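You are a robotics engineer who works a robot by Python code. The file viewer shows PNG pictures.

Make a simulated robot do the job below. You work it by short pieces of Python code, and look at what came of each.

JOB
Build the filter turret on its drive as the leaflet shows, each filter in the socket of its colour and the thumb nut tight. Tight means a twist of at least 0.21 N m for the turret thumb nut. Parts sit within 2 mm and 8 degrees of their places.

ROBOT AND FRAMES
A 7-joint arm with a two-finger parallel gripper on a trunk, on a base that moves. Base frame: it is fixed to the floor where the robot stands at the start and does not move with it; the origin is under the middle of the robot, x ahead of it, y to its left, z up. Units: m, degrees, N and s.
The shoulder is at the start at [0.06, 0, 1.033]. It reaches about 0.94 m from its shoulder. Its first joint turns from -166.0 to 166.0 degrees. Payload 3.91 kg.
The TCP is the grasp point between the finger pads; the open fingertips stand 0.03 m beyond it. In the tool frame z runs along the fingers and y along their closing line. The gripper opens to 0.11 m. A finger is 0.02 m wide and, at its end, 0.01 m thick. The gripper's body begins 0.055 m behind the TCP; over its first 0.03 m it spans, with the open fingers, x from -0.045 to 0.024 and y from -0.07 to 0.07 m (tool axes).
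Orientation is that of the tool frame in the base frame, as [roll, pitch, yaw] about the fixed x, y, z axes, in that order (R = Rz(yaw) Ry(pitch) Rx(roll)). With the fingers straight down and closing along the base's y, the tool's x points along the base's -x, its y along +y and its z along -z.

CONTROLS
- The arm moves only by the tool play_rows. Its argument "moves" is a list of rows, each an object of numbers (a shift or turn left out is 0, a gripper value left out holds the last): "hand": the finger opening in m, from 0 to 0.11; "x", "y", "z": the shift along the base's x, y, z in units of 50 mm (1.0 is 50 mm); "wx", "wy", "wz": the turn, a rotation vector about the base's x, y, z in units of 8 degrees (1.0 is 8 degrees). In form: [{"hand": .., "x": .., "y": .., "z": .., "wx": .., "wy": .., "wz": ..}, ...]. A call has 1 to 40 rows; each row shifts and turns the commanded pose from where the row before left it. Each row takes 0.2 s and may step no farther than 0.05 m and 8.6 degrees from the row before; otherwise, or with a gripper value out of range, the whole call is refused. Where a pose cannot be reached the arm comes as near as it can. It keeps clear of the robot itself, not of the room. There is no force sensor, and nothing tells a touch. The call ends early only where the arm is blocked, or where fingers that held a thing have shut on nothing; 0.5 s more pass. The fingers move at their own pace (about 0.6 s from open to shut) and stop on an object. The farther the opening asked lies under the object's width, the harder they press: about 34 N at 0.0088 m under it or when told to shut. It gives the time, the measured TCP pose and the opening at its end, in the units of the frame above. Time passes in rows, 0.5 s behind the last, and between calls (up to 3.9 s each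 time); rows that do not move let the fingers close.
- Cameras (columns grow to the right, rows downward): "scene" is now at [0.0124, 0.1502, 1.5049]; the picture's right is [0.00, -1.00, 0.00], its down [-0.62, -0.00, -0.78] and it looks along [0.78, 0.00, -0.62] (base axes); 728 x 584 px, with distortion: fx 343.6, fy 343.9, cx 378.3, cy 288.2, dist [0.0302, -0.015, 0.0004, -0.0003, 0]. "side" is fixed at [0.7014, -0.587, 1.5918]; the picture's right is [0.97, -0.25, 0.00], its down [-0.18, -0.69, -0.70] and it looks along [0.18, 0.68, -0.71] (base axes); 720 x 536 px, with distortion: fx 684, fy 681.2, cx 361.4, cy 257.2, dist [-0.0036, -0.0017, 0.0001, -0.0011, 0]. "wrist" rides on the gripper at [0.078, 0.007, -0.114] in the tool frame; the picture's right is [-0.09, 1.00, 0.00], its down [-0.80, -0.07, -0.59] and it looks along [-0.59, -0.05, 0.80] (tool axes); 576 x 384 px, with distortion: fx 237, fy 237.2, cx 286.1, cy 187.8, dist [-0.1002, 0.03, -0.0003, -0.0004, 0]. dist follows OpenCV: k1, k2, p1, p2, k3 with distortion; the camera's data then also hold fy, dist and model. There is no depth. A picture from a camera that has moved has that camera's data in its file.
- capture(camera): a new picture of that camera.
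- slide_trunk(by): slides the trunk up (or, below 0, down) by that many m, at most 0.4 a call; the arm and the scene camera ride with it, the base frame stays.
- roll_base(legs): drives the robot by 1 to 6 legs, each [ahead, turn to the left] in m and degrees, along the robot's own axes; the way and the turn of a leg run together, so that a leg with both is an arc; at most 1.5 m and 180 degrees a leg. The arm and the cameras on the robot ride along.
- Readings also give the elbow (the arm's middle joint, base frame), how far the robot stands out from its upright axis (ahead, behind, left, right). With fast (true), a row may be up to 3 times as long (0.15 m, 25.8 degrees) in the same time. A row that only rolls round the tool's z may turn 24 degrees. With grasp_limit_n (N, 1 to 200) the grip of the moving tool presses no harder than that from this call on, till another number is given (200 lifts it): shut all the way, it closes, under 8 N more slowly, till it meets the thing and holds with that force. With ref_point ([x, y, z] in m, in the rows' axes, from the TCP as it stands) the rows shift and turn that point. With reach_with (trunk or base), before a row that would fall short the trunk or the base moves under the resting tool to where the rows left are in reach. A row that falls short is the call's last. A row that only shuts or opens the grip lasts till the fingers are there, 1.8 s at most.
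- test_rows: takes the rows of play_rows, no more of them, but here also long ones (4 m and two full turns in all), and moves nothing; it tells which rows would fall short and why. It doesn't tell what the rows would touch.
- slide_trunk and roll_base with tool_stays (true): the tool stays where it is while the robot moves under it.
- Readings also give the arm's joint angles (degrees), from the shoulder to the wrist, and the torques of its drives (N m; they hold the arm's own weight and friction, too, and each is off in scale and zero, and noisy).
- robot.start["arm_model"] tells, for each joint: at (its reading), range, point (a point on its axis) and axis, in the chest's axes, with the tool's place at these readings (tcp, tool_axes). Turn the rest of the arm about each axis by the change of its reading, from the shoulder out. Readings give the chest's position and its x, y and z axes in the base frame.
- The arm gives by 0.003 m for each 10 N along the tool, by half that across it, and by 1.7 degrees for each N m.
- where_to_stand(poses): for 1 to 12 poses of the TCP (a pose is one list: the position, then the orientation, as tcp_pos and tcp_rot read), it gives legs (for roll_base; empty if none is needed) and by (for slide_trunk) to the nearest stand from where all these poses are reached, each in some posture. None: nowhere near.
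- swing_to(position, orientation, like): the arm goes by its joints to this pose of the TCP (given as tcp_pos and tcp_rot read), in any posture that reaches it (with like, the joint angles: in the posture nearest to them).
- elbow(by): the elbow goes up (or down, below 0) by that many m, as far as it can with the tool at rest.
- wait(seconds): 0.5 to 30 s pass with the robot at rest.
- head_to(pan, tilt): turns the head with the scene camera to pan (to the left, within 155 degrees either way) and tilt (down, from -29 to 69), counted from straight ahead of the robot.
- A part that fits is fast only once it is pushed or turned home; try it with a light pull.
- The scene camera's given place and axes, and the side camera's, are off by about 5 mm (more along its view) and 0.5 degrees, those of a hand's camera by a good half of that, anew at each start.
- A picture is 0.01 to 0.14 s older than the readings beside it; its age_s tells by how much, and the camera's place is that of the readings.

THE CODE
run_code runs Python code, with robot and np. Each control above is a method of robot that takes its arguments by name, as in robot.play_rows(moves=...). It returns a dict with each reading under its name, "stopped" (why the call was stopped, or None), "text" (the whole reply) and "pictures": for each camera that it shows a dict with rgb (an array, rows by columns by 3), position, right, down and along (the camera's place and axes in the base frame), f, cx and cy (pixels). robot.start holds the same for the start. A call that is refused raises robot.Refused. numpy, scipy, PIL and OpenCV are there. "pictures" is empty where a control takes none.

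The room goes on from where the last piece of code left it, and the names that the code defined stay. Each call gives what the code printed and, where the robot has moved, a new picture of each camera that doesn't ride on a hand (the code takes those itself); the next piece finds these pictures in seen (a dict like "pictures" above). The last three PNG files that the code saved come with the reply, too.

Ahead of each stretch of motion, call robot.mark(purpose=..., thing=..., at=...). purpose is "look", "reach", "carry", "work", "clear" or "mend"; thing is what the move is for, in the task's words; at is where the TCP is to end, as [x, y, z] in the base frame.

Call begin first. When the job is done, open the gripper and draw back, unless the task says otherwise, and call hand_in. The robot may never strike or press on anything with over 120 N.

Request:
begin()

```text
The code runs in /workdir/runs/start0.
time_s: 0.0
tcp_pos: [0.2762, -0.2221, 1.118]
tcp_rot: [-180.0, 0.0, 180.0]
opening: 0.1101
joint angles: [29.7, -10.7, -14.0, 121.5, -2.8, 68.9, -42.4]
joint torques: [0.41, -5.5, 0.35, -7.32, 0.04, 0.02, -0.02]
elbow: [0.0246, 0.0104, 1.417]
trunk travel left (down, up): [-0.478, 0.132]
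robot x, y, heading: [-0.0007, -0.0022, 0.2]
stands out: [0.33, 0.25, 0.258, 0.291]
chest position: [0.0007, 0.0001, 1.0335]
chest axes: [[1.0, 0.0, 0.0], [0.0, 1.0, 0.0], [0.0, 0.0, 1.0]]
head pan, tilt: [0.1, 38.3]
at 0 s; pictures: scene, side
```

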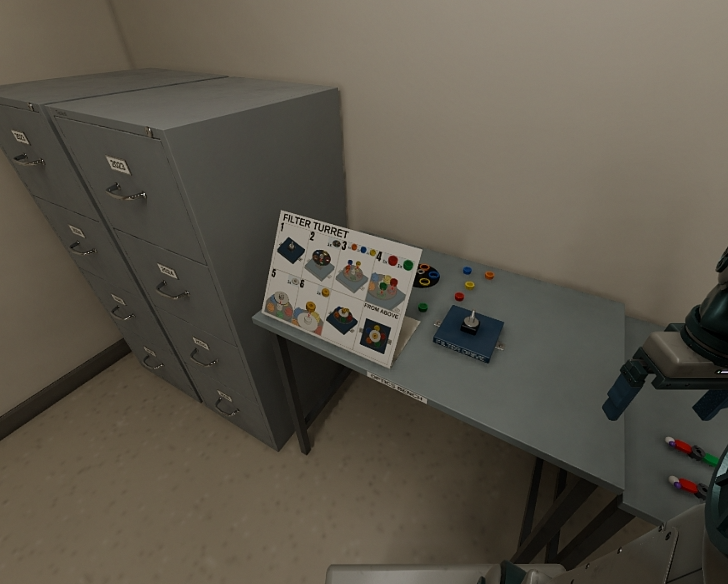

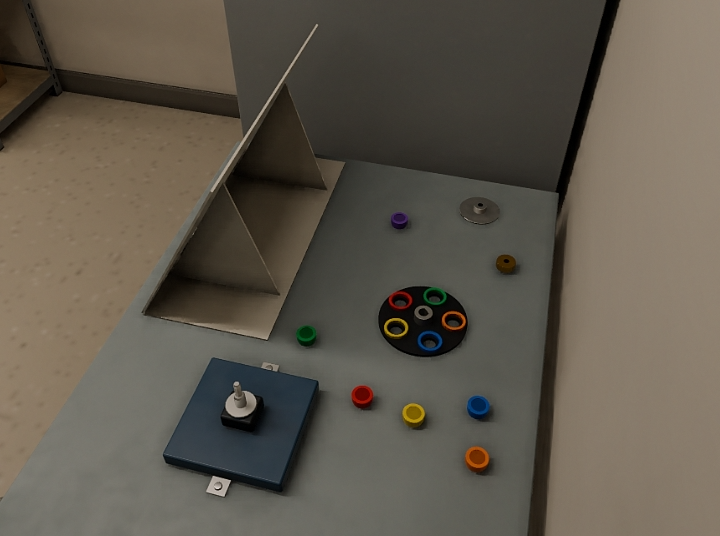

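```python
from PIL import Image
import cv2
print(robot.start.keys())
for k,v in robot.start.items():
    if k not in('pictures','text'): print(k,v)
P=robot.start['pictures']
for c in P: print(c,{k:v for k,v in P[c].items() if k!='rgb'})
def crop(p,box,s,name):
    im=Image.fromarray(p['rgb'] if isinstance(p,dict) else p).crop(box)
    im=im.resize((int(im.width*s),int(im.height*s)),Image.LANCZOS); im.save(name)
crop(P['scene'],(250,195,440,380),6,'a.png')
crop(P['side'],(140,180,560,510),3,'b.png')
```

```text
dict_keys(['stopped', 'text', 'time_s', 'tcp_pos', 'tcp_rot', 'opening', 'joint angles', 'joint torques', 'elbow', 'trunk travel left (down, up)', 'robot x, y, heading', 'stands out', 'chest position', 'chest axes', 'head pan, tilt', 'pictures', 'arm_model'])
stopped None
time_s 0.0
tcp_pos [0.2762, -0.2221, 1.118]
tcp_rot [-180.0, 0.0, 180.0]
opening 0.1101
joint angles [29.7, -10.7, -14.0, 121.5, -2.8, 68.9, -42.4]
joint torques [0.41, -5.5, 0.35, -7.32, 0.04, 0.02, -0.02]
elbow [0.0246, 0.0104, 1.417]
trunk travel left (down, up) [-0.478, 0.132]
robot x, y, heading [-0.0007, -0.0022, 0.2]
stands out [0.33, 0.25, 0.258, 0.291]
chest position [0.0007, 0.0001, 1.0335]
chest axes [[1.0, 0.0, 0.0], [0.0, 1.0, 0.0], [0.0, 0.0, 1.0]]
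head pan, tilt [0.1, 38.3]
arm_model {'at': [29.66, -10.74, -13.99, 121.52, -2.76, 68.94, -42.42], 'range': [[-164.0, 164.0], [-84.0, 118.0], [-147.0, 147.0], [2.0, 147.0], [-164.0, 164.0], [-115.0, 115.0], [-172.0, 172.0]], 'point': [[0.06, 0.0, -0.1599], [0.06, 0.0, 0.0001], [0.0415, 0.0105, 0.1121], [0.0253, 0.0092, 0.3802], [0.1112, -0.0718, 0.3752], [0.2752, -0.2216, 0.2896], [0.2752, -0.2216, 0.2196]], 'axis': [[0.0, 0.0, -1.0], [0.4949, 0.8689, 0.0], [-0.1619, 0.0922, 0.9825], [0.6866, 0.7257, 0.0451], [0.6889, -0.6294, -0.3595], [0.6746, 0.7382, 0.0001], [0.0, 0.0002, -1.0]], 'slides': [False, False, False, False, False, False, False], 'tcp': [0.2751, -0.2215, 0.0846], 'tool_axes': [[-1.0, 0.0, 0.0], [0.0, 1.0, 0.0002], [0.0, 0.0002, -1.0]]}
scene {'position': array([0.0124, 0.1502, 1.5049]), 'right': array([ 0.0022, -1.    ,  0.    ]), 'down': array([-0.6204, -0.0014, -0.7843]), 'along': array([ 0.7843,  0.0017, -0.6204]), 'f': 343.6, 'cx': 378.3, 'cy': 288.2, 'fy': 343.9, 'dist': array([ 0.0302, -0.015 ,  0.0004, -0.0003,  0.    ]), 'model': 'radial', 'age_s': 0.028}
wrist {'position': array([ 0.1972, -0.2149,  1.23  ]), 'right': array([ 0.0863,  0.9962, -0.    ]), 'down': array([ 0.8009, -0.0694,  0.5949]), 'along': array([ 0.5926, -0.0513, -0.8038]), 'f': 237.0, 'cx': 286.1, 'cy': 187.8, 'fy': 237.2, 'dist': array([-0.1002,  0.03  , -0.0003, -0.0004,  0.    ]), 'model': 'radial', 'age_s': 0.021}
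side {'position': array([ 0.7014, -0.587 ,  1.5918]), 'right': array([ 0.9681, -0.2506,  0.    ]), 'down': array([-0.1785, -0.6894, -0.7021]), 'along': array([ 0.176 ,  0.6797, -0.7121]), 'f': 684.0, 'cx': 361.4, 'cy': 257.2, 'fy': 681.2, 'dist': array([-0.0036, -0.0017,  0.0001, -0.0011,  0.    ]), 'model': 'radial', 'age_s': 0.083}
at 0 s; pictures: a.png, b.png
```

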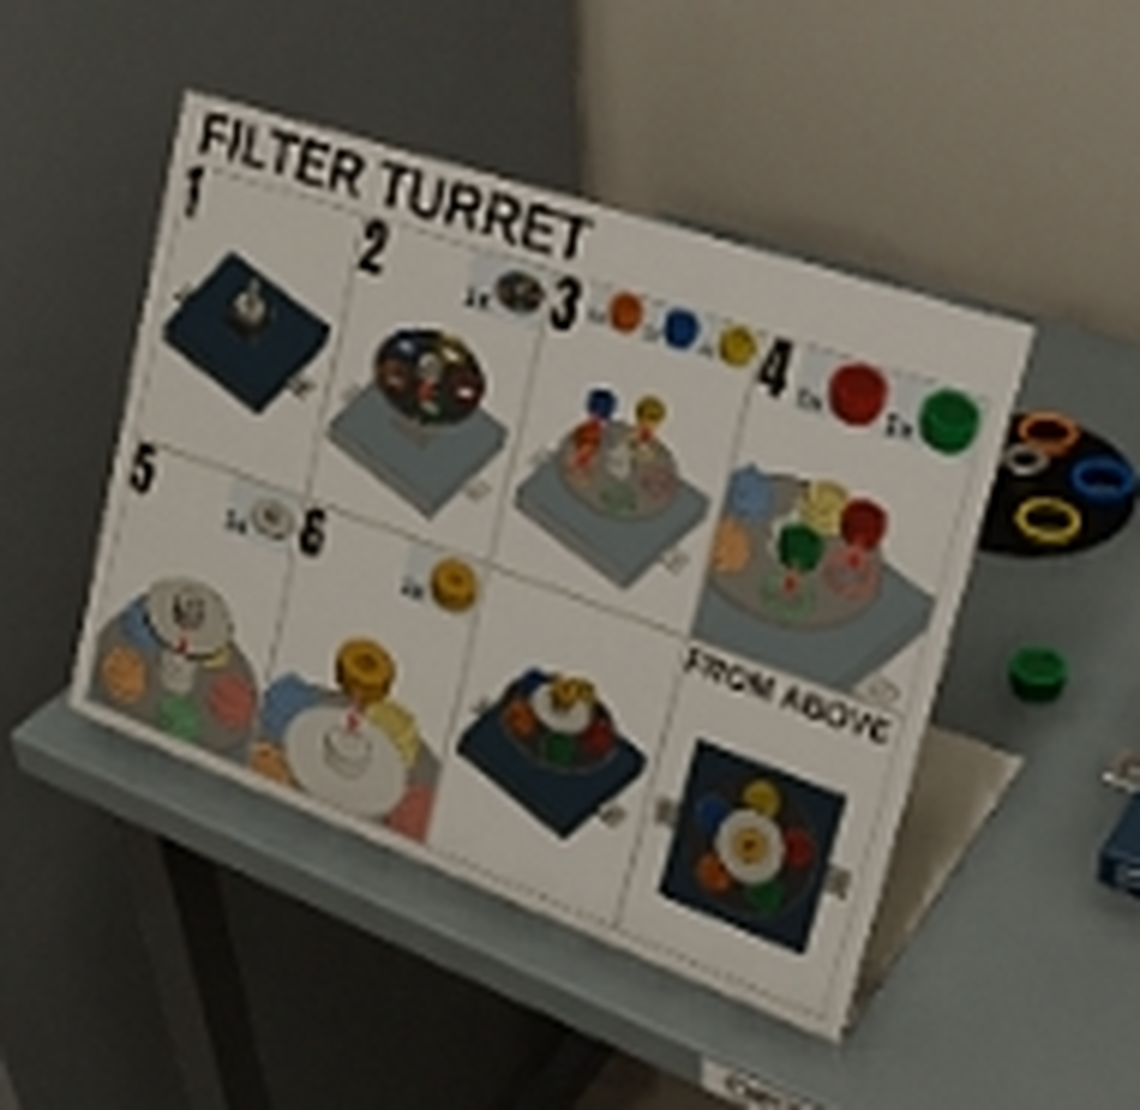

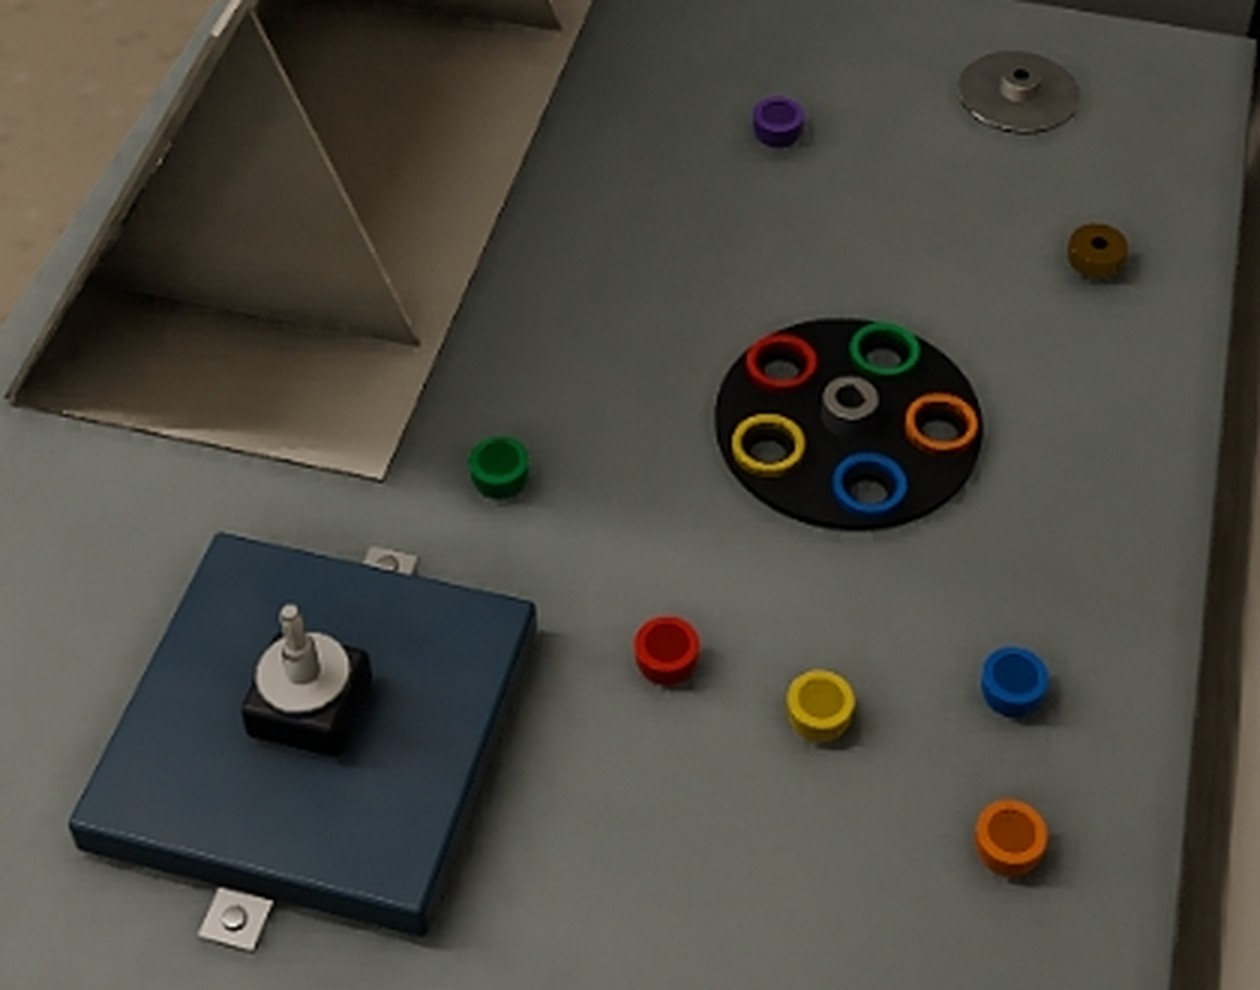

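```python
from scipy.spatial.transform import Rotation as Rot
from scipy.optimize import least_squares
np.set_printoptions(precision=4,suppress=True,linewidth=150)
def KD(p): return np.array([[p['f'],0,p['cx']],[0,p['fy'],p['cy']],[0,0,1.]]),np.array(p['dist'],float)
def Rc(p):
    M=np.array([p['right'],p['down'],p['along']],float).T
    U,S,V=np.linalg.svd(M); return U@V
def ray(p,uv):
    K,D=KD(p)
    n=cv2.undistortPointsIter(np.array(uv,float).reshape(-1,1,2),K,D,None,None,(3,100,1e-10)).reshape(-1,2)
    d=np.c_[n,np.ones(len(n))]@Rc(p).T
    d/=np.linalg.norm(d,axis=1)[:,None]
    return d[0] if np.ndim(uv)==1 else d
def proj(p,X):
    K,D=KD(p)
    Xc=(np.array(X,float).reshape(-1,3)-p['position'])@Rc(p)
    u=cv2.projectPoints(Xc,np.zeros(3),np.zeros(3),K,D)[0].reshape(-1,2)
    return u[0] if np.ndim(X)==1 else u
def onz(p,uv,z):
    d=ray(p,uv); o=np.array(p['position'])
    t=(z-o[2])/d[...,2]
    return o+d*np.array(t)[...,None]
def tri(obs):
    A=np.zeros((3,3));b=np.zeros(3)
    for p,uv in obs:
        d=ray(p,uv);M=np.eye(3)-np.outer(d,d);A+=M;b+=M@p['position']
    X=np.linalg.solve(A,b)
    return X,[proj(p,X)-uv for p,uv in obs]
def zoom(p,box,s,name,gamma=1.0,grid=10,pts=None,interp=Image.BICUBIC):
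    a=p['rgb'] if isinstance(p,dict) else p
    a=(255*(np.clip(a/255.,0,1))**gamma).astype(np.uint8)
    im=Image.fromarray(a).crop(box)
    im=np.array(im.resize((int(im.width*s),int(im.height*s)),interp))
    if grid:
        for x in range((box[0]//grid+1)*grid,box[2],grid):
            X=int((x-box[0]+.5)*s); cv2.line(im,(X,0),(X,8),(255,255,0),1); cv2.putText(im,str(x),(X-12,20),0,0.35,(255,255,0),1)
        for y in range((box[1]//grid+1)*grid,box[3],grid):
            Y=int((y-box[1]+.5)*s); cv2.line(im,(0,Y),(8,Y),(255,255,0),1); cv2.putText(im,str(y),(10,Y+4),0,0.35,(255,255,0),1)
    if pts is not None:
        for u in np.array(pts).reshape(-1,2):
            cv2.circle(im,(int(round((u[0]-box[0]+.5)*s)),int(round((u[1]-box[1]+.5)*s))),1,(255,0,255),-1)
    Image.fromarray(im).save(name)
S0=P['scene'];D0=P['side']
zoom(D0,(205,370,280,440),14,'a.png',0.7)
zoom(D0,(372,278,474,360),11,'b.png',0.6)
zoom(S0,(405,255,515,370),9,'c.png',0.7)
```

```text
at 0 s; pictures: a.png, b.png, c.png
```

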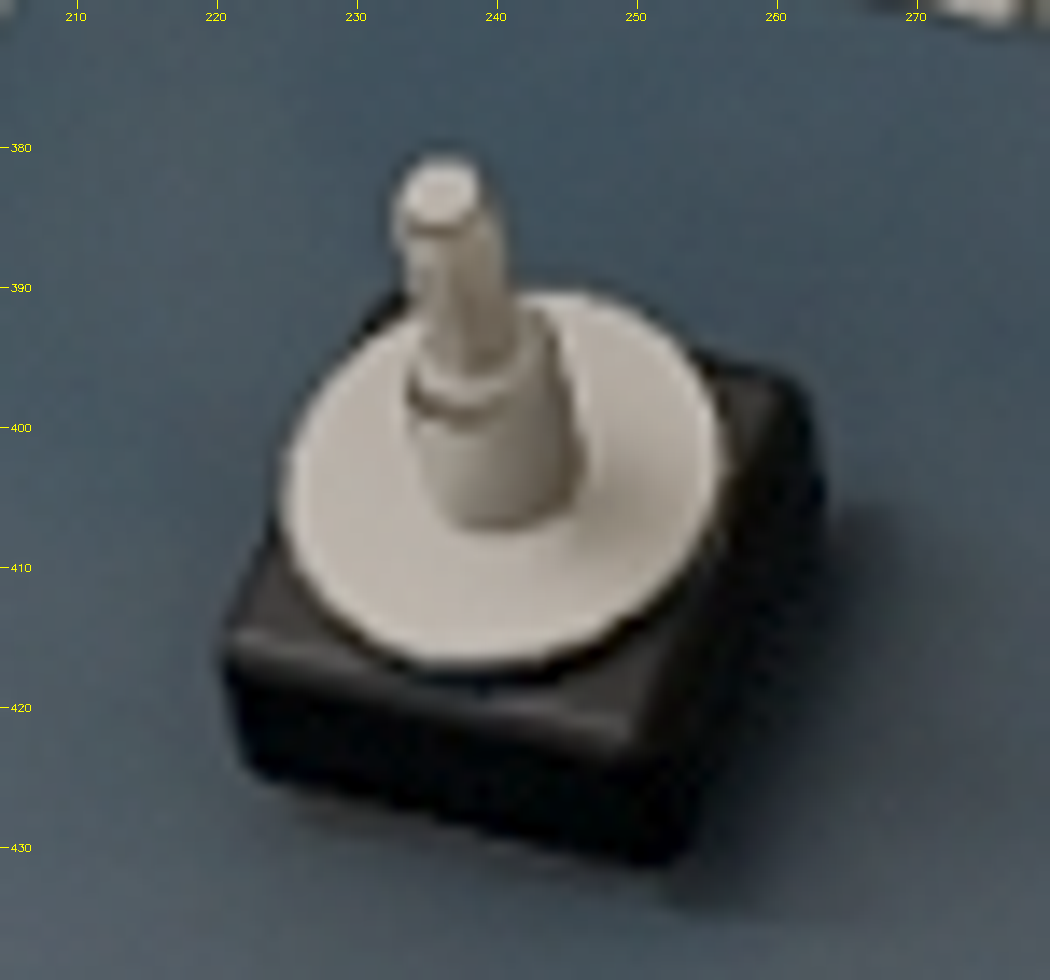

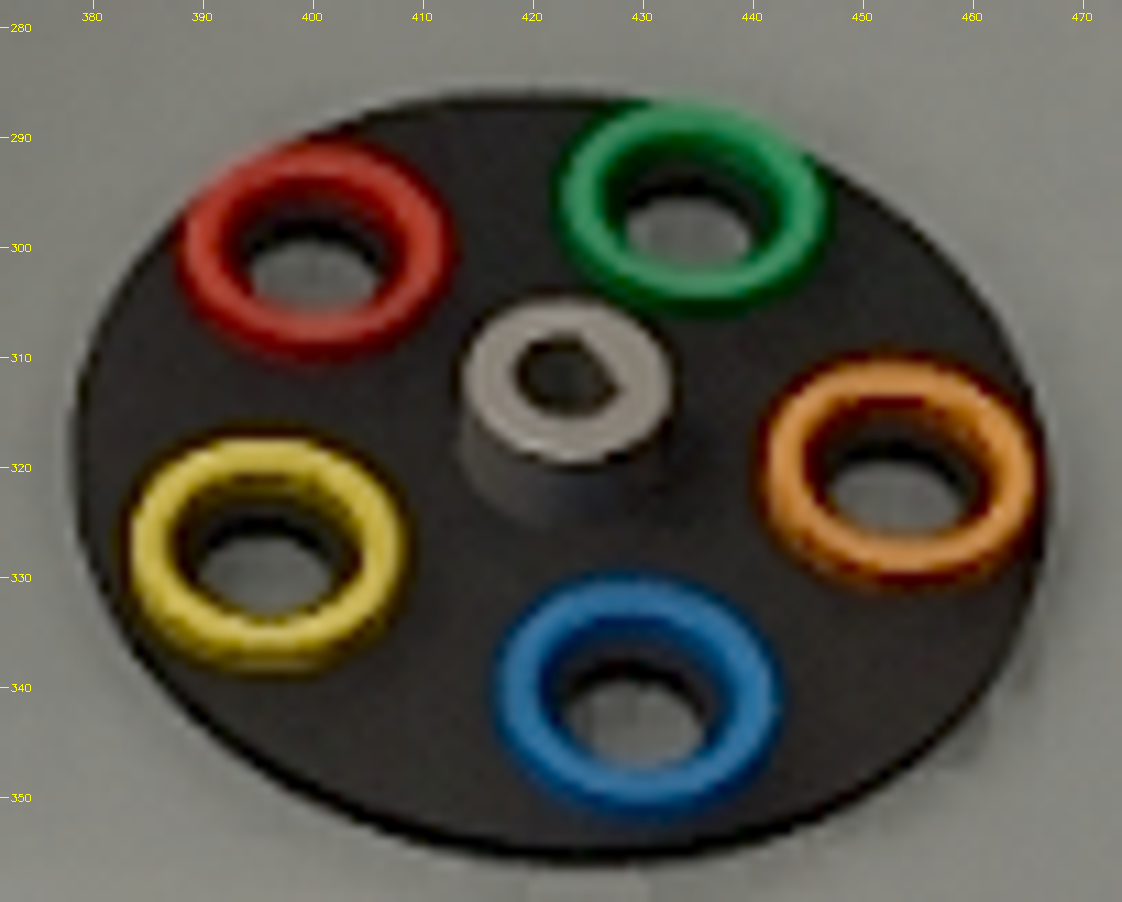

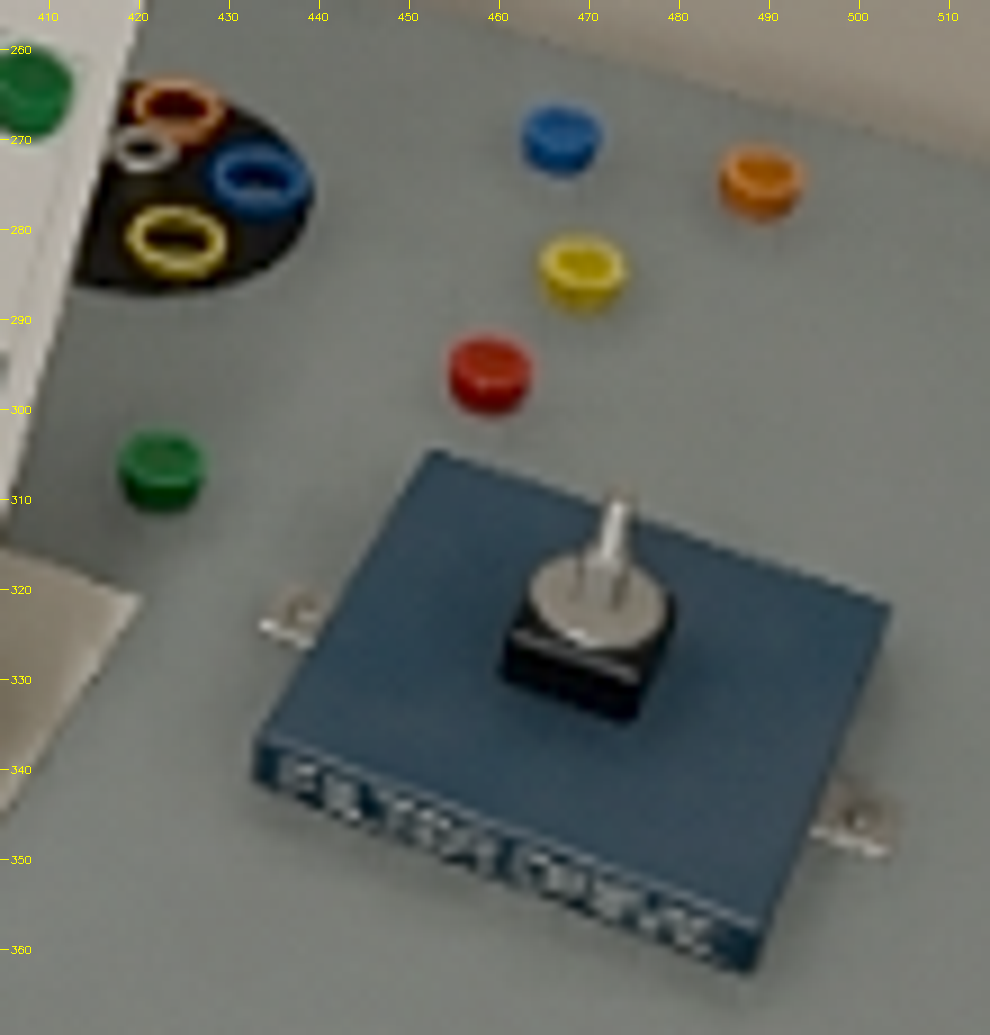

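```python
pairs={'blue':((466.9,269.1),(478.2,404.8)),'orange':((489.2,273.6),(477.2,456.8)),'yellow':((469.3,283.7),(413.4,412.8)),'red':((459.1,295.1),(362,394.6)),'green':((422.6,305.5),(305.8,333.6)),
'hub':((420.5,271),(423.2,311.8)),'s_or':((424.4,266.2),(453.3,319.8)),'s_bl':((433.3,274),(429.5,340.3)),'s_ye':((424.2,281),(395.9,326.8)),
'tip':((473.3,310.7),(236.2,383)),'flange':((471.2,321),(240.5,403.5)),'bolt':((499.6,344.7),(217.6,485.2)),
'c1':((452.5,304.5),(318.5,380.5)),'c2':((503.6,321.8),(281,484)),'c3':((489,357.3),(163,454.5)),'c4':((432.6,336),(212.3,357.6)),
'st1':((420.3,320.8),(267.5,339)),'lt1':((422,249.3),(212,191)),'lt2':((280.8,209.8),(317,24.5)),'lb':((389.8,368),(142,313))}
W={}
for k,(a,b) in pairs.items():
    X,e=tri([(S0,a),(D0,b)]);W[k]=X;print(k,X,np.round(e,1).ravel())
src=np.float32([[280.6,209.8],[422,249.3],[389.8,368],[261,312.3]])
H=cv2.getPerspectiveTransform(src,np.float32([[0,0],[1400,0],[1400,1000],[0,1000]]))
Image.fromarray(cv2.warpPerspective(S0['rgb'],H,(1400,1000),flags=cv2.INTER_CUBIC)).save('a.png')
Image.fromarray(P['wrist']['rgb']).resize((1152,768)).save('b.png')
```

```text
blue [ 0.9723 -0.152   0.8258] [ 0.6  0.8  1.  -2.4]
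orange [ 0.9443 -0.221   0.8268] [ 0.8  0.9  1.3 -3.1]
yellow [ 0.8872 -0.1429  0.828 ] [ 0.8  1.   1.3 -2.9]
red [ 0.8301 -0.0997  0.8277] [ 0.8  1.   1.2 -2.7]
green [0.7786 0.0178 0.8294] [ 0.9  1.1  1.3 -2.8]
hub [0.9492 0.0093 0.8344] [ 0.5  0.7  0.7 -1.9]
s_or [ 0.9897 -0.0088  0.8256] [ 0.5  0.8  0.8 -2.1]
s_bl [ 0.9451 -0.0344  0.8244] [ 0.6  0.9  1.  -2.4]
s_ye [0.9059 0.0003 0.8249] [ 0.6  0.8  0.9 -2.2]
tip [ 0.6751 -0.0962  0.9046] [ 0.7  0.7  1.  -1.9]
flange [ 0.6758 -0.0985  0.8656] [ 1.1  1.1  1.6 -3. ]
bolt [ 0.6337 -0.1734  0.8191] [ 1.6  1.4  2.4 -4. ]
c1 [ 0.7783 -0.0694  0.835 ] [ 0.7  0.8  1.1 -2.2]
c2 [ 0.7062 -0.1998  0.8343] [ 1.1  1.   1.6 -2.9]
c3 [ 0.5756 -0.1271  0.8371] [ 1.6  1.5  2.4 -3.7]
c4 [0.6476 0.0041 0.8363] [ 1.3  1.5  1.8 -3.3]
st1 [0.7247 0.0292 0.8192] [ 0.8  1.   1.1 -2.3]
lt1 [0.6881 0.0499 1.0824] [ 0.5  0.8  0.6 -1.7]
lt2 [0.8901 0.4199 1.0833] [ 0.3  0.6  0.2 -1.2]
lb [0.5543 0.1207 0.822 ] [ 1.   1.2  1.3 -2.2]
at 0 s; pictures: a.png, b.png
```

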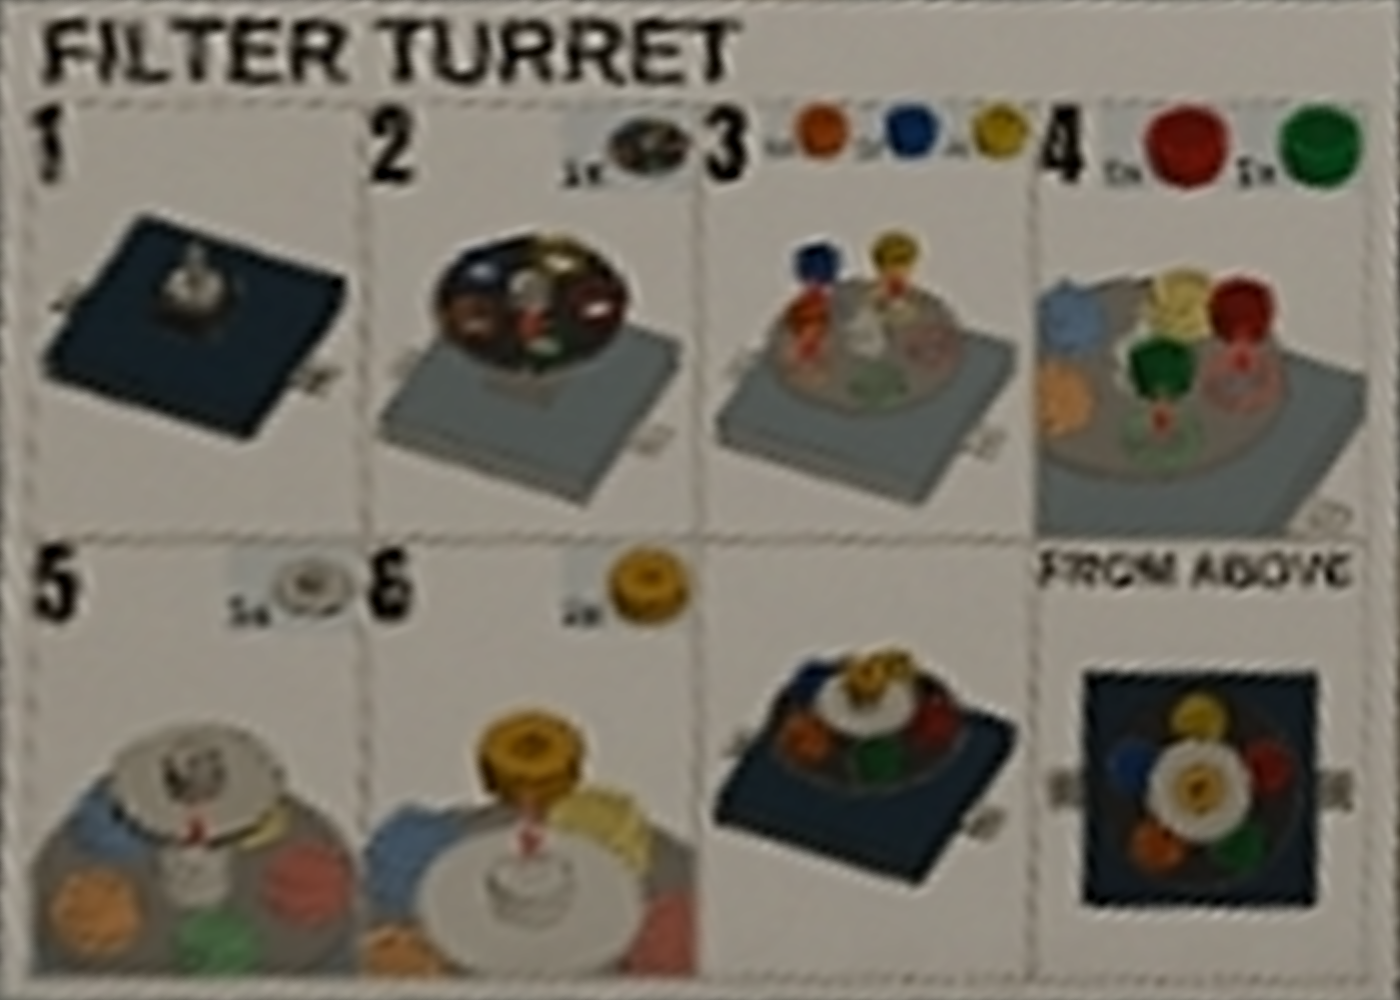

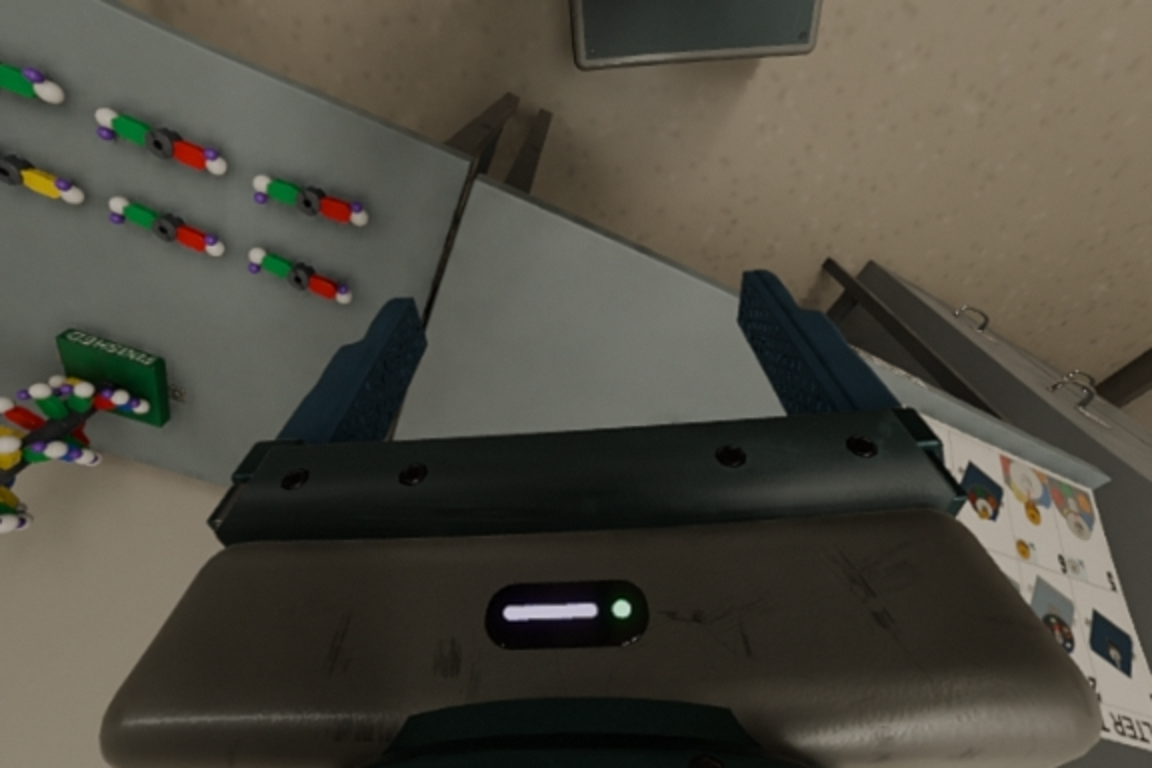

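```python
th=np.radians(-29.0); U=np.array([np.cos(th),np.sin(th),0]);V=np.array([-np.sin(th),np.cos(th),0])
def uv(X): return np.array([X@U,X@V,X[2]])
for k,px,z in [('cap',(480,205),0.835),('capdisc',(479.5,210),0.820),('nut',(506,261),0.832),('purple',(399,218),0.83),('tb_backleft',(558,193),0.817),('tb_back',(528,535),0.817),('tb_left',(345,161),0.817),('tb_front',(0,503),0.817),('tb_front2',(140,292),0.817)]:
    X=onz(D0,px,z);W[k]=X;print(k,X,uv(X))
for k,px,z in [('fl',(252,318),0.815),('fr',(624,489),0.815),('br',(625,303),0.815),('leg',(305,453),0),('cab',(279,450),0)]:
    X=onz(S0,px,z);print(k,X,uv(X))
for k in W: print(k,uv(W[k]))
print(tri([(S0,(328,567)),(P['wrist'],(405,25))]))
print(onz(P['wrist'],(289,33),0.3),onz(P['wrist'],(405,25),0.3))
zoom(S0,(240,330,728,584),2.5,'a.png',0.6,grid=50)
zoom(D0,(450,185,530,285),10,'b.png',0.6)
zoom(D0,(340,375,500,480),7,'c.png',0.6)
```

```text
cap [1.1126 0.2052 0.835 ] [0.8736 0.7188 0.835 ]
capdisc [1.1151 0.2089 0.82  ] [0.874  0.7234 0.82  ]
nut [1.1044 0.0739 0.832 ] [0.9301 0.6001 0.832 ]
purple [0.973  0.2132 0.83  ] [0.7476 0.6582 0.83  ]
tb_backleft [1.267  0.2199 0.817 ] [1.0015 0.8065 0.817 ]
tb_back [ 0.9647 -0.3256  0.817 ] [1.0016 0.1829 0.817 ]
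tb_left [0.9264 0.4028 0.817 ] [0.6149 0.8014 0.817 ]
tb_front [ 0.3806 -0.1351  0.817 ] [0.3983 0.0664 0.817 ]
tb_front2 [0.5499 0.1646 0.817 ] [0.4011 0.4105 0.817 ]
fl [0.7444 0.5188 0.815 ] [0.3995 0.8146 0.815 ]
fr [ 0.2887 -0.3031  0.815 ] [ 0.3994 -0.1252  0.815 ]
br [ 0.8141 -0.5978  0.815 ] [ 1.0019 -0.1281  0.815 ]
leg [0.753  0.4724 0.    ] [0.4295 0.7783 0.    ]
cab [0.7665 0.589  0.    ] [0.3848 0.8868 0.    ]
blue [0.9241 0.3385 0.8258]
orange [0.933  0.2645 0.8268]
yellow [0.8452 0.3052 0.828 ]
red [0.7744 0.3152 0.8277]
green [0.6724 0.393  0.8294]
hub [0.8256 0.4683 0.8344]
s_or [0.8699 0.4721 0.8256]
s_bl [0.8433 0.4281 0.8244]
s_ye [0.7922 0.4394 0.8249]
tip [0.6371 0.2432 0.9046]
flange [0.6389 0.2415 0.8656]
bolt [0.6383 0.1556 0.8191]
c1 [0.7144 0.3167 0.835 ]
c2 [0.7145 0.1676 0.8343]
c3 [0.565  0.1679 0.8371]
c4 [0.5644 0.3176 0.8363]
st1 [0.6197 0.3769 0.8192]
lt1 [0.5777 0.3772 1.0824]
lt2 [0.5749 0.7988 1.0833]
lb [0.4263 0.3743 0.822 ]
cap [0.8736 0.7188 0.835 ]
capdisc [0.874  0.7234 0.82  ]
nut [0.9301 0.6001 0.832 ]
purple [0.7476 0.6582 0.83  ]
tb_backleft [1.0015 0.8065 0.817 ]
tb_back [1.0016 0.1829 0.817 ]
tb_left [0.6149 0.8014 0.817 ]
tb_front [0.3983 0.0664 0.817 ]
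tb_front2 [0.4011 0.4105 0.817 ]
(array([0.2846, 0.283 , 0.1402]), [array([ 6.7305, 17.931 ]), array([ 5.425 , 11.2467])])
[ 0.2355 -0.2082  0.3   ] [0.237  0.1849 0.3   ]
at 0 s; pictures: a.png, b.png, c.png
```

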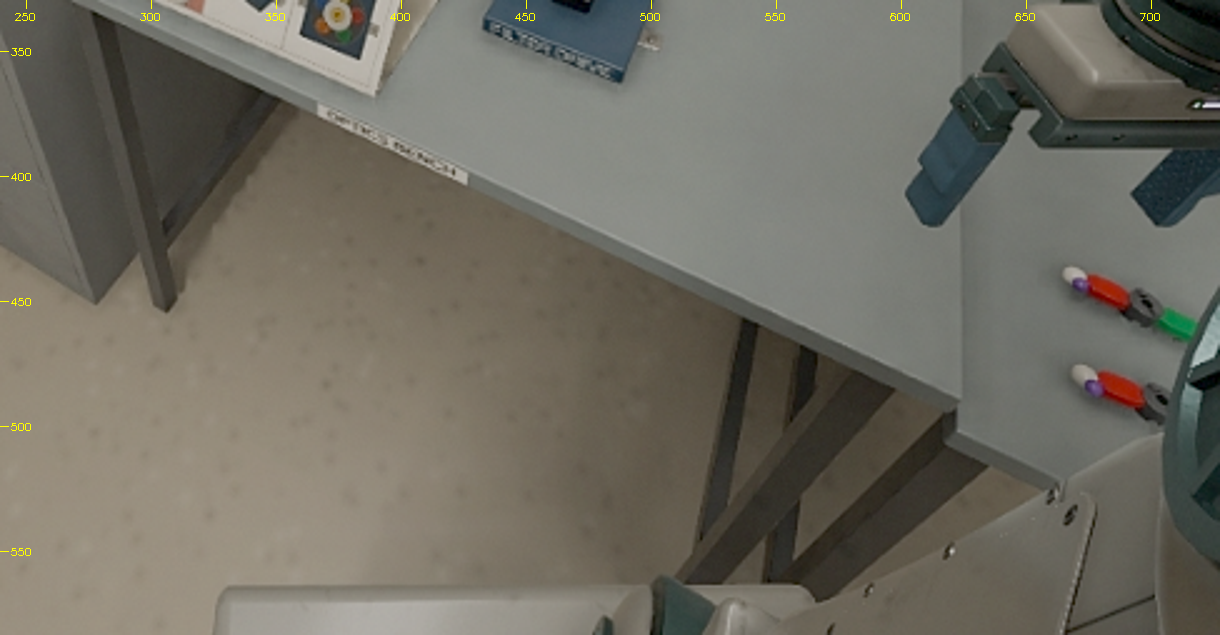

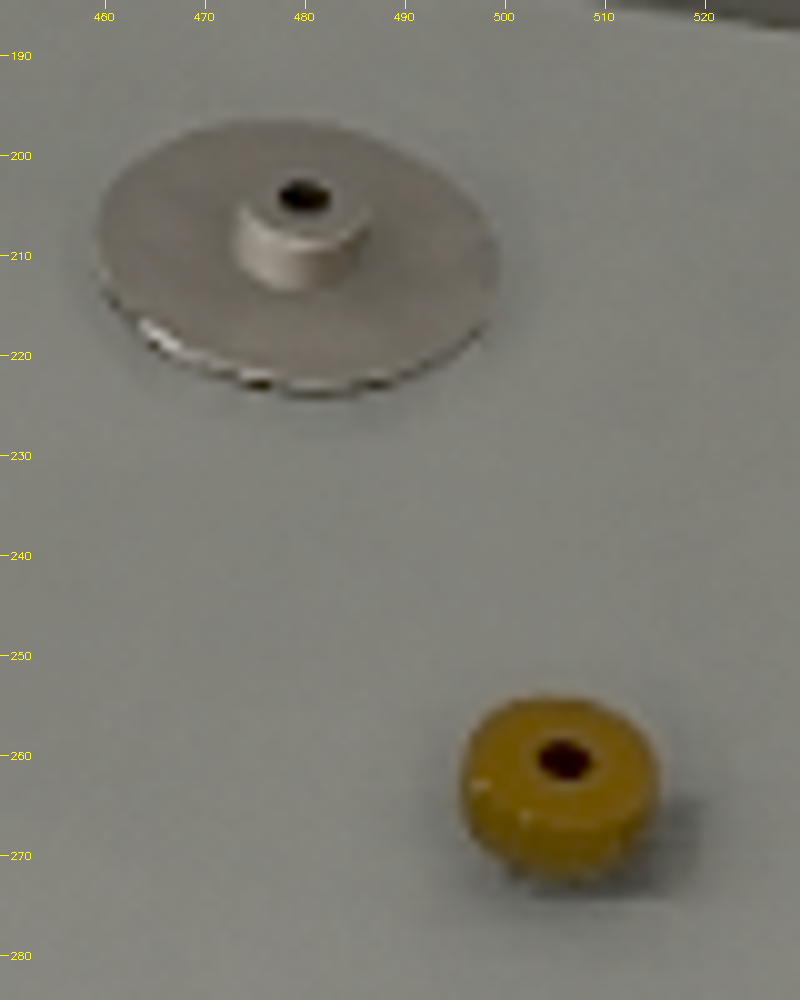

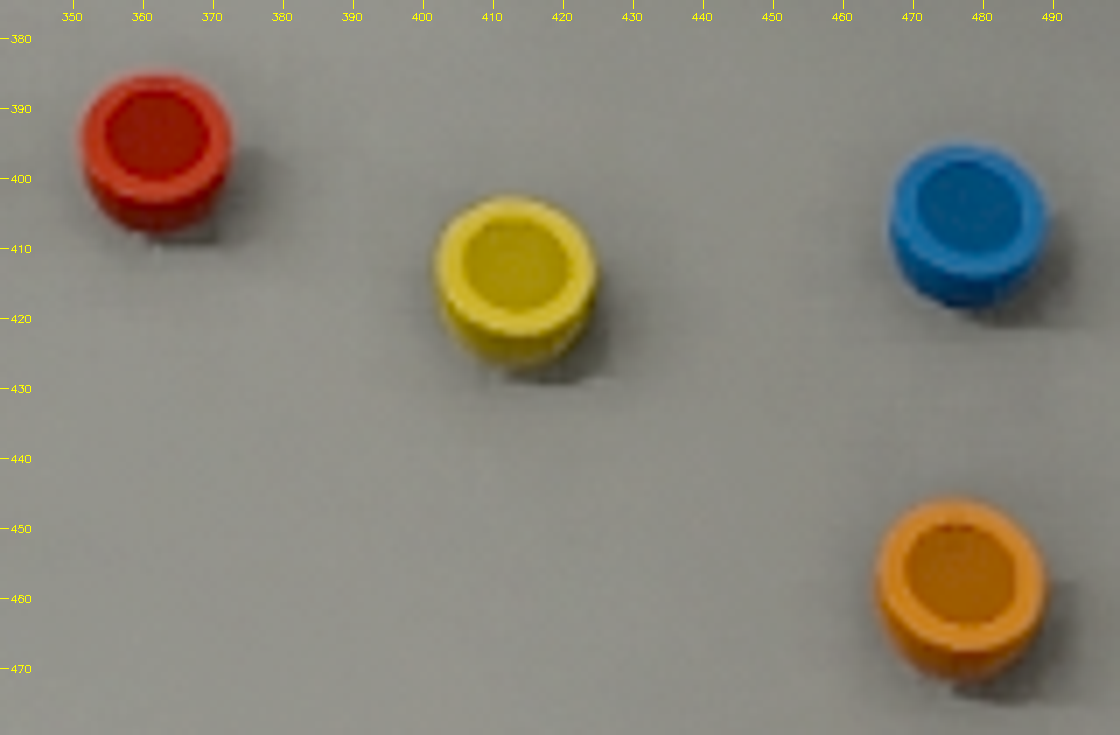

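```python
AM=robot.start['arm_model']
def fk(q,chest=np.zeros(3),CR=np.eye(3)):
    R=np.eye(3);t=np.zeros(3);pts=[]
    for i in range(7):
        p=np.array(AM['point'][i]);a=np.array(AM['axis'][i]);a=a/np.linalg.norm(a)
        pts.append(R@p+t)
        Ri=Rot.from_rotvec(a*np.radians(q[i]-AM['at'][i])).as_matrix()
        t=R@(p-Ri@p)+t;R=R@Ri
    return CR@(R@np.array(AM['tcp'])+t)+chest, CR@R@np.array(AM['tool_axes']).T, np.array(pts)@CR.T+chest
def B(u,v,z): return U*u+V*v+np.array([0,0,z])
def Rdown(psi):  # psi: turn of the hand from 'camera towards the bench front'
    return Rot.from_euler('xyz',[180,0,180-29+psi],degrees=True)
def pose(X,R): return [float(x) for x in X]+[float(x) for x in R.as_euler('xyz',degrees=True)]
poses=[pose(B(.874,.72,.85),Rdown(20)),pose(B(.93,.6,.85),Rdown(0)),pose(B(.933,.2645,.85),Rdown(0)),pose(B(.639,.242,.9),Rdown(0)),pose(B(.672,.393,.85),Rdown(0)),pose(B(.8256,.468,.85),Rdown(-70)),pose(B(.639,.242,1.0),Rdown(70))]
r=robot.where_to_stand(poses=poses);print(r)
# cabinet side / wall
for px in [(338,88),(166,129),(279,450)]:
    print(px,[uv(onz(S0,px,z)) for z in (0,1.3,1.32,1.34)])
print(uv(tri([(S0,(347,225)),(D0,(560,200))])[0]))
```

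```text
{'stopped': None, 'text': 'legs: [[0.0, 8.1], [0.5303, 0.0], [0.0, -8.1]]\nby: -0.2', 'legs': [[0.0, 8.1], [0.5303, 0.0], [0.0, -8.1]], 'by': -0.2, 'pictures': {}}
(338, 88) [array([ 8.3989,  6.0472, -0.    ]), array([1.09 , 0.942, 1.3  ]), array([0.9776, 0.8635, 1.32  ]), array([0.8651, 0.785 , 1.34  ])]
(166, 129) [array([3.5967, 6.193 , 0.    ]), array([0.4362, 0.9619, 1.3   ]), array([0.3876, 0.8814, 1.32  ]), array([0.3389, 0.8009, 1.34  ])]
(279, 450) [array([0.3848, 0.8868, 0.    ]), array([-0.0011,  0.2394,  1.3   ]), array([-0.0071,  0.2295,  1.32  ]), array([-0.013 ,  0.2195,  1.34  ])]
[1.0153 0.8722 0.7872]
at 0 s; pictures: scene, side
```

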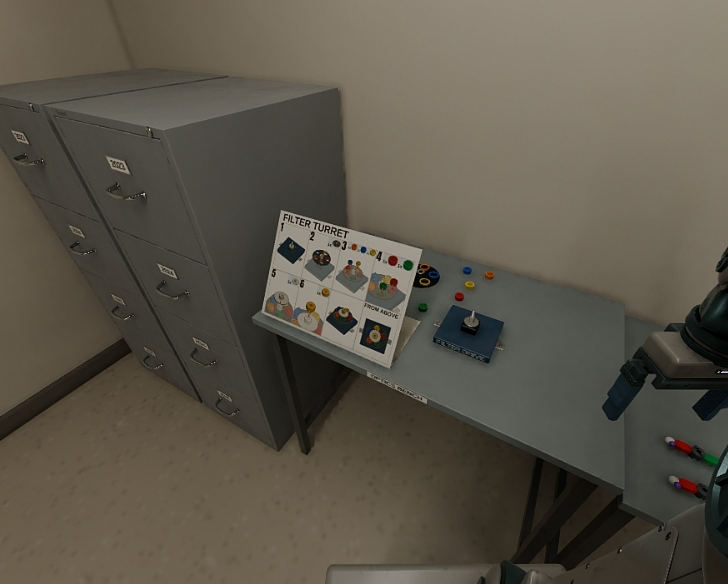

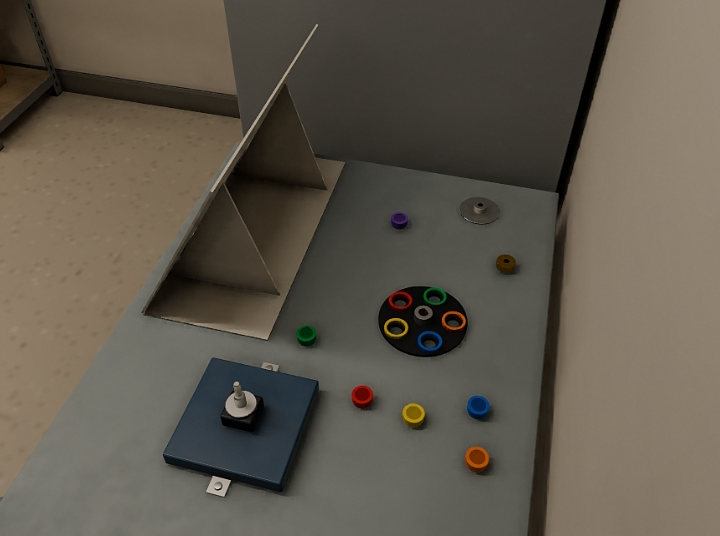

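```python
LOG=[]
def brief(r):
    print({k:r[k] for k in ('stopped','time_s','tcp_pos','tcp_rot','opening','joint angles','joint torques','elbow','chest position','robot x, y, heading') if k in r})
robot.mark(purpose='reach',thing='filter wheel',at=[float(x) for x in B(.5,.2,1.24)])
r=robot.slide_trunk(by=0.12);brief(r)
r=robot.head_to(pan=-12,tilt=56);print(r['text'])
```

```text
{'stopped': None, 'time_s': 2.0, 'tcp_pos': [0.2749, -0.2225, 1.2366], 'tcp_rot': [-180.0, 0.0, 180.0], 'opening': 0.1101, 'joint angles': [29.7, -10.7, -13.9, 121.7, -2.7, 68.8, -42.4], 'joint torques': [0.21, -5.81, 0.6, -7.63, -0.01, 0.1, -0.01], 'elbow': [0.0226, 0.0083, 1.5344], 'chest position': [0.0007, -0.0002, 1.1538], 'robot x, y, heading': [-0.0007, -0.0022, 0.2]}
time_s: 3.2
tcp_pos: [0.275, -0.2227, 1.2371]
tcp_rot: [-180.0, 0.0, 180.0]
opening: 0.1101
joint angles: [29.7, -10.7, -13.9, 121.6, -2.7, 68.8, -42.4]
joint torques: [0.54, -5.51, 0.37, -7.49, 0.06, 0.02, -0.01]
elbow: [0.0273, 0.0087, 1.5369]
trunk travel left (down, up): [-0.598, 0.012]
robot x, y, heading: [-0.0007, -0.0022, 0.2]
stands out: [0.33, 0.25, 0.258, 0.291]
chest position: [0.0007, -0.0003, 1.1538]
chest axes: [[1.0, 0.0, 0.0], [0.0, 1.0, 0.0], [0.0, 0.0, 1.0]]
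head pan, tilt: [-11.9, 55.9]
at 3 s; pictures: scene, side
```

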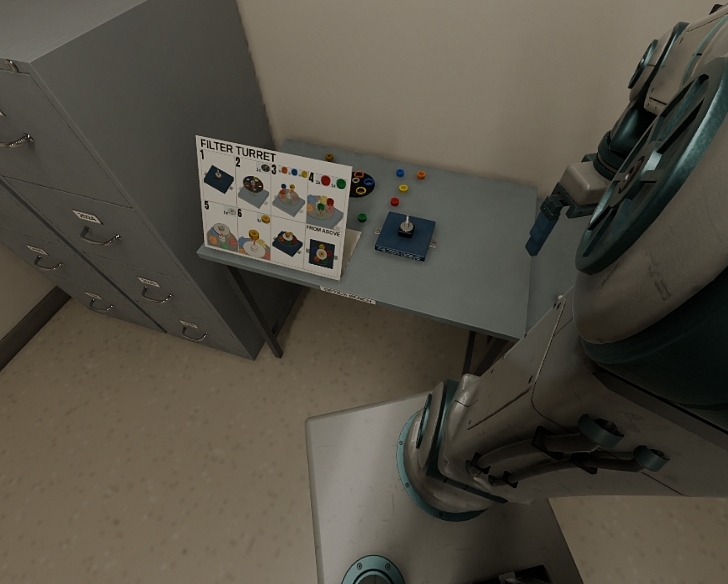

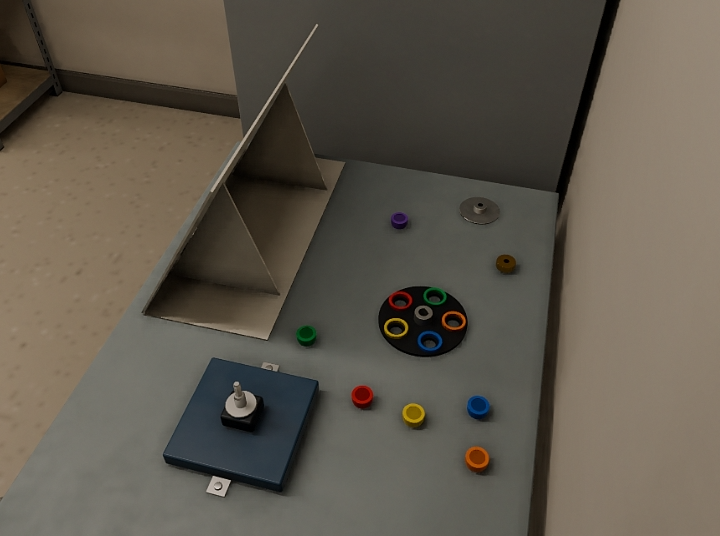

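```python
S1=seen['scene'];print({k:v for k,v in S1.items() if k!='rgb'})
print(tri([(S0,(327,565)),(S1,(305,418.5))]))
for z in (0.85,0.9,0.95,0.99):
    print(z,onz(S1,[(305,418.5),(420,394),(317,583),(549,500),(583,583),(397,455),(470,521),(372,575)],z).round(3).tolist())
zoom(S1,(190,125,360,290),7,'a.png',0.8,grid=0,interp=Image.LANCZOS)
```

```text
{'position': array([-0.0049,  0.135 ,  1.6005]), 'right': array([-0.2057, -0.9786,  0.    ]), 'down': array([-0.8099,  0.1702, -0.5613]), 'along': array([ 0.5493, -0.1155, -0.8276]), 'f': 343.6, 'cx': 378.3, 'cy': 288.2, 'fy': 343.9, 'dist': array([ 0.0302, -0.015 ,  0.0004, -0.0003,  0.    ]), 'model': 'radial', 'age_s': 0.028}
(array([-0.0159,  0.1325,  1.6336]), [array([-9.1203,  8.0403]), array([ 23.8572, -25.5012])])
0.85 [[0.203, 0.248, 0.85], [0.202, -0.001, 0.85], [-0.062, 0.25, 0.85], [-0.033, -0.181, 0.85], [-0.152, -0.18, 0.85], [0.096, 0.076, 0.85], [-0.034, -0.027, 0.85], [-0.071, 0.159, 0.85]]
0.9 [[0.189, 0.24, 0.9], [0.189, 0.008, 0.9], [-0.058, 0.243, 0.9], [-0.031, -0.16, 0.9], [-0.142, -0.159, 0.9], [0.09, 0.08, 0.9], [-0.032, -0.016, 0.9], [-0.066, 0.158, 0.9]]
0.95 [[0.175, 0.233, 0.95], [0.175, 0.017, 0.95], [-0.054, 0.235, 0.95], [-0.029, -0.139, 0.95], [-0.132, -0.138, 0.95], [0.083, 0.084, 0.95], [-0.03, -0.006, 0.95], [-0.062, 0.156, 0.95]]
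0.99 [[0.164, 0.227, 0.99], [0.164, 0.024, 0.99], [-0.051, 0.229, 0.99], [-0.028, -0.122, 0.99], [-0.124, -0.121, 0.99], [0.077, 0.087, 0.99], [-0.029, 0.003, 0.99], [-0.058, 0.155, 0.99]]
at 3 s; pictures: a.png
```

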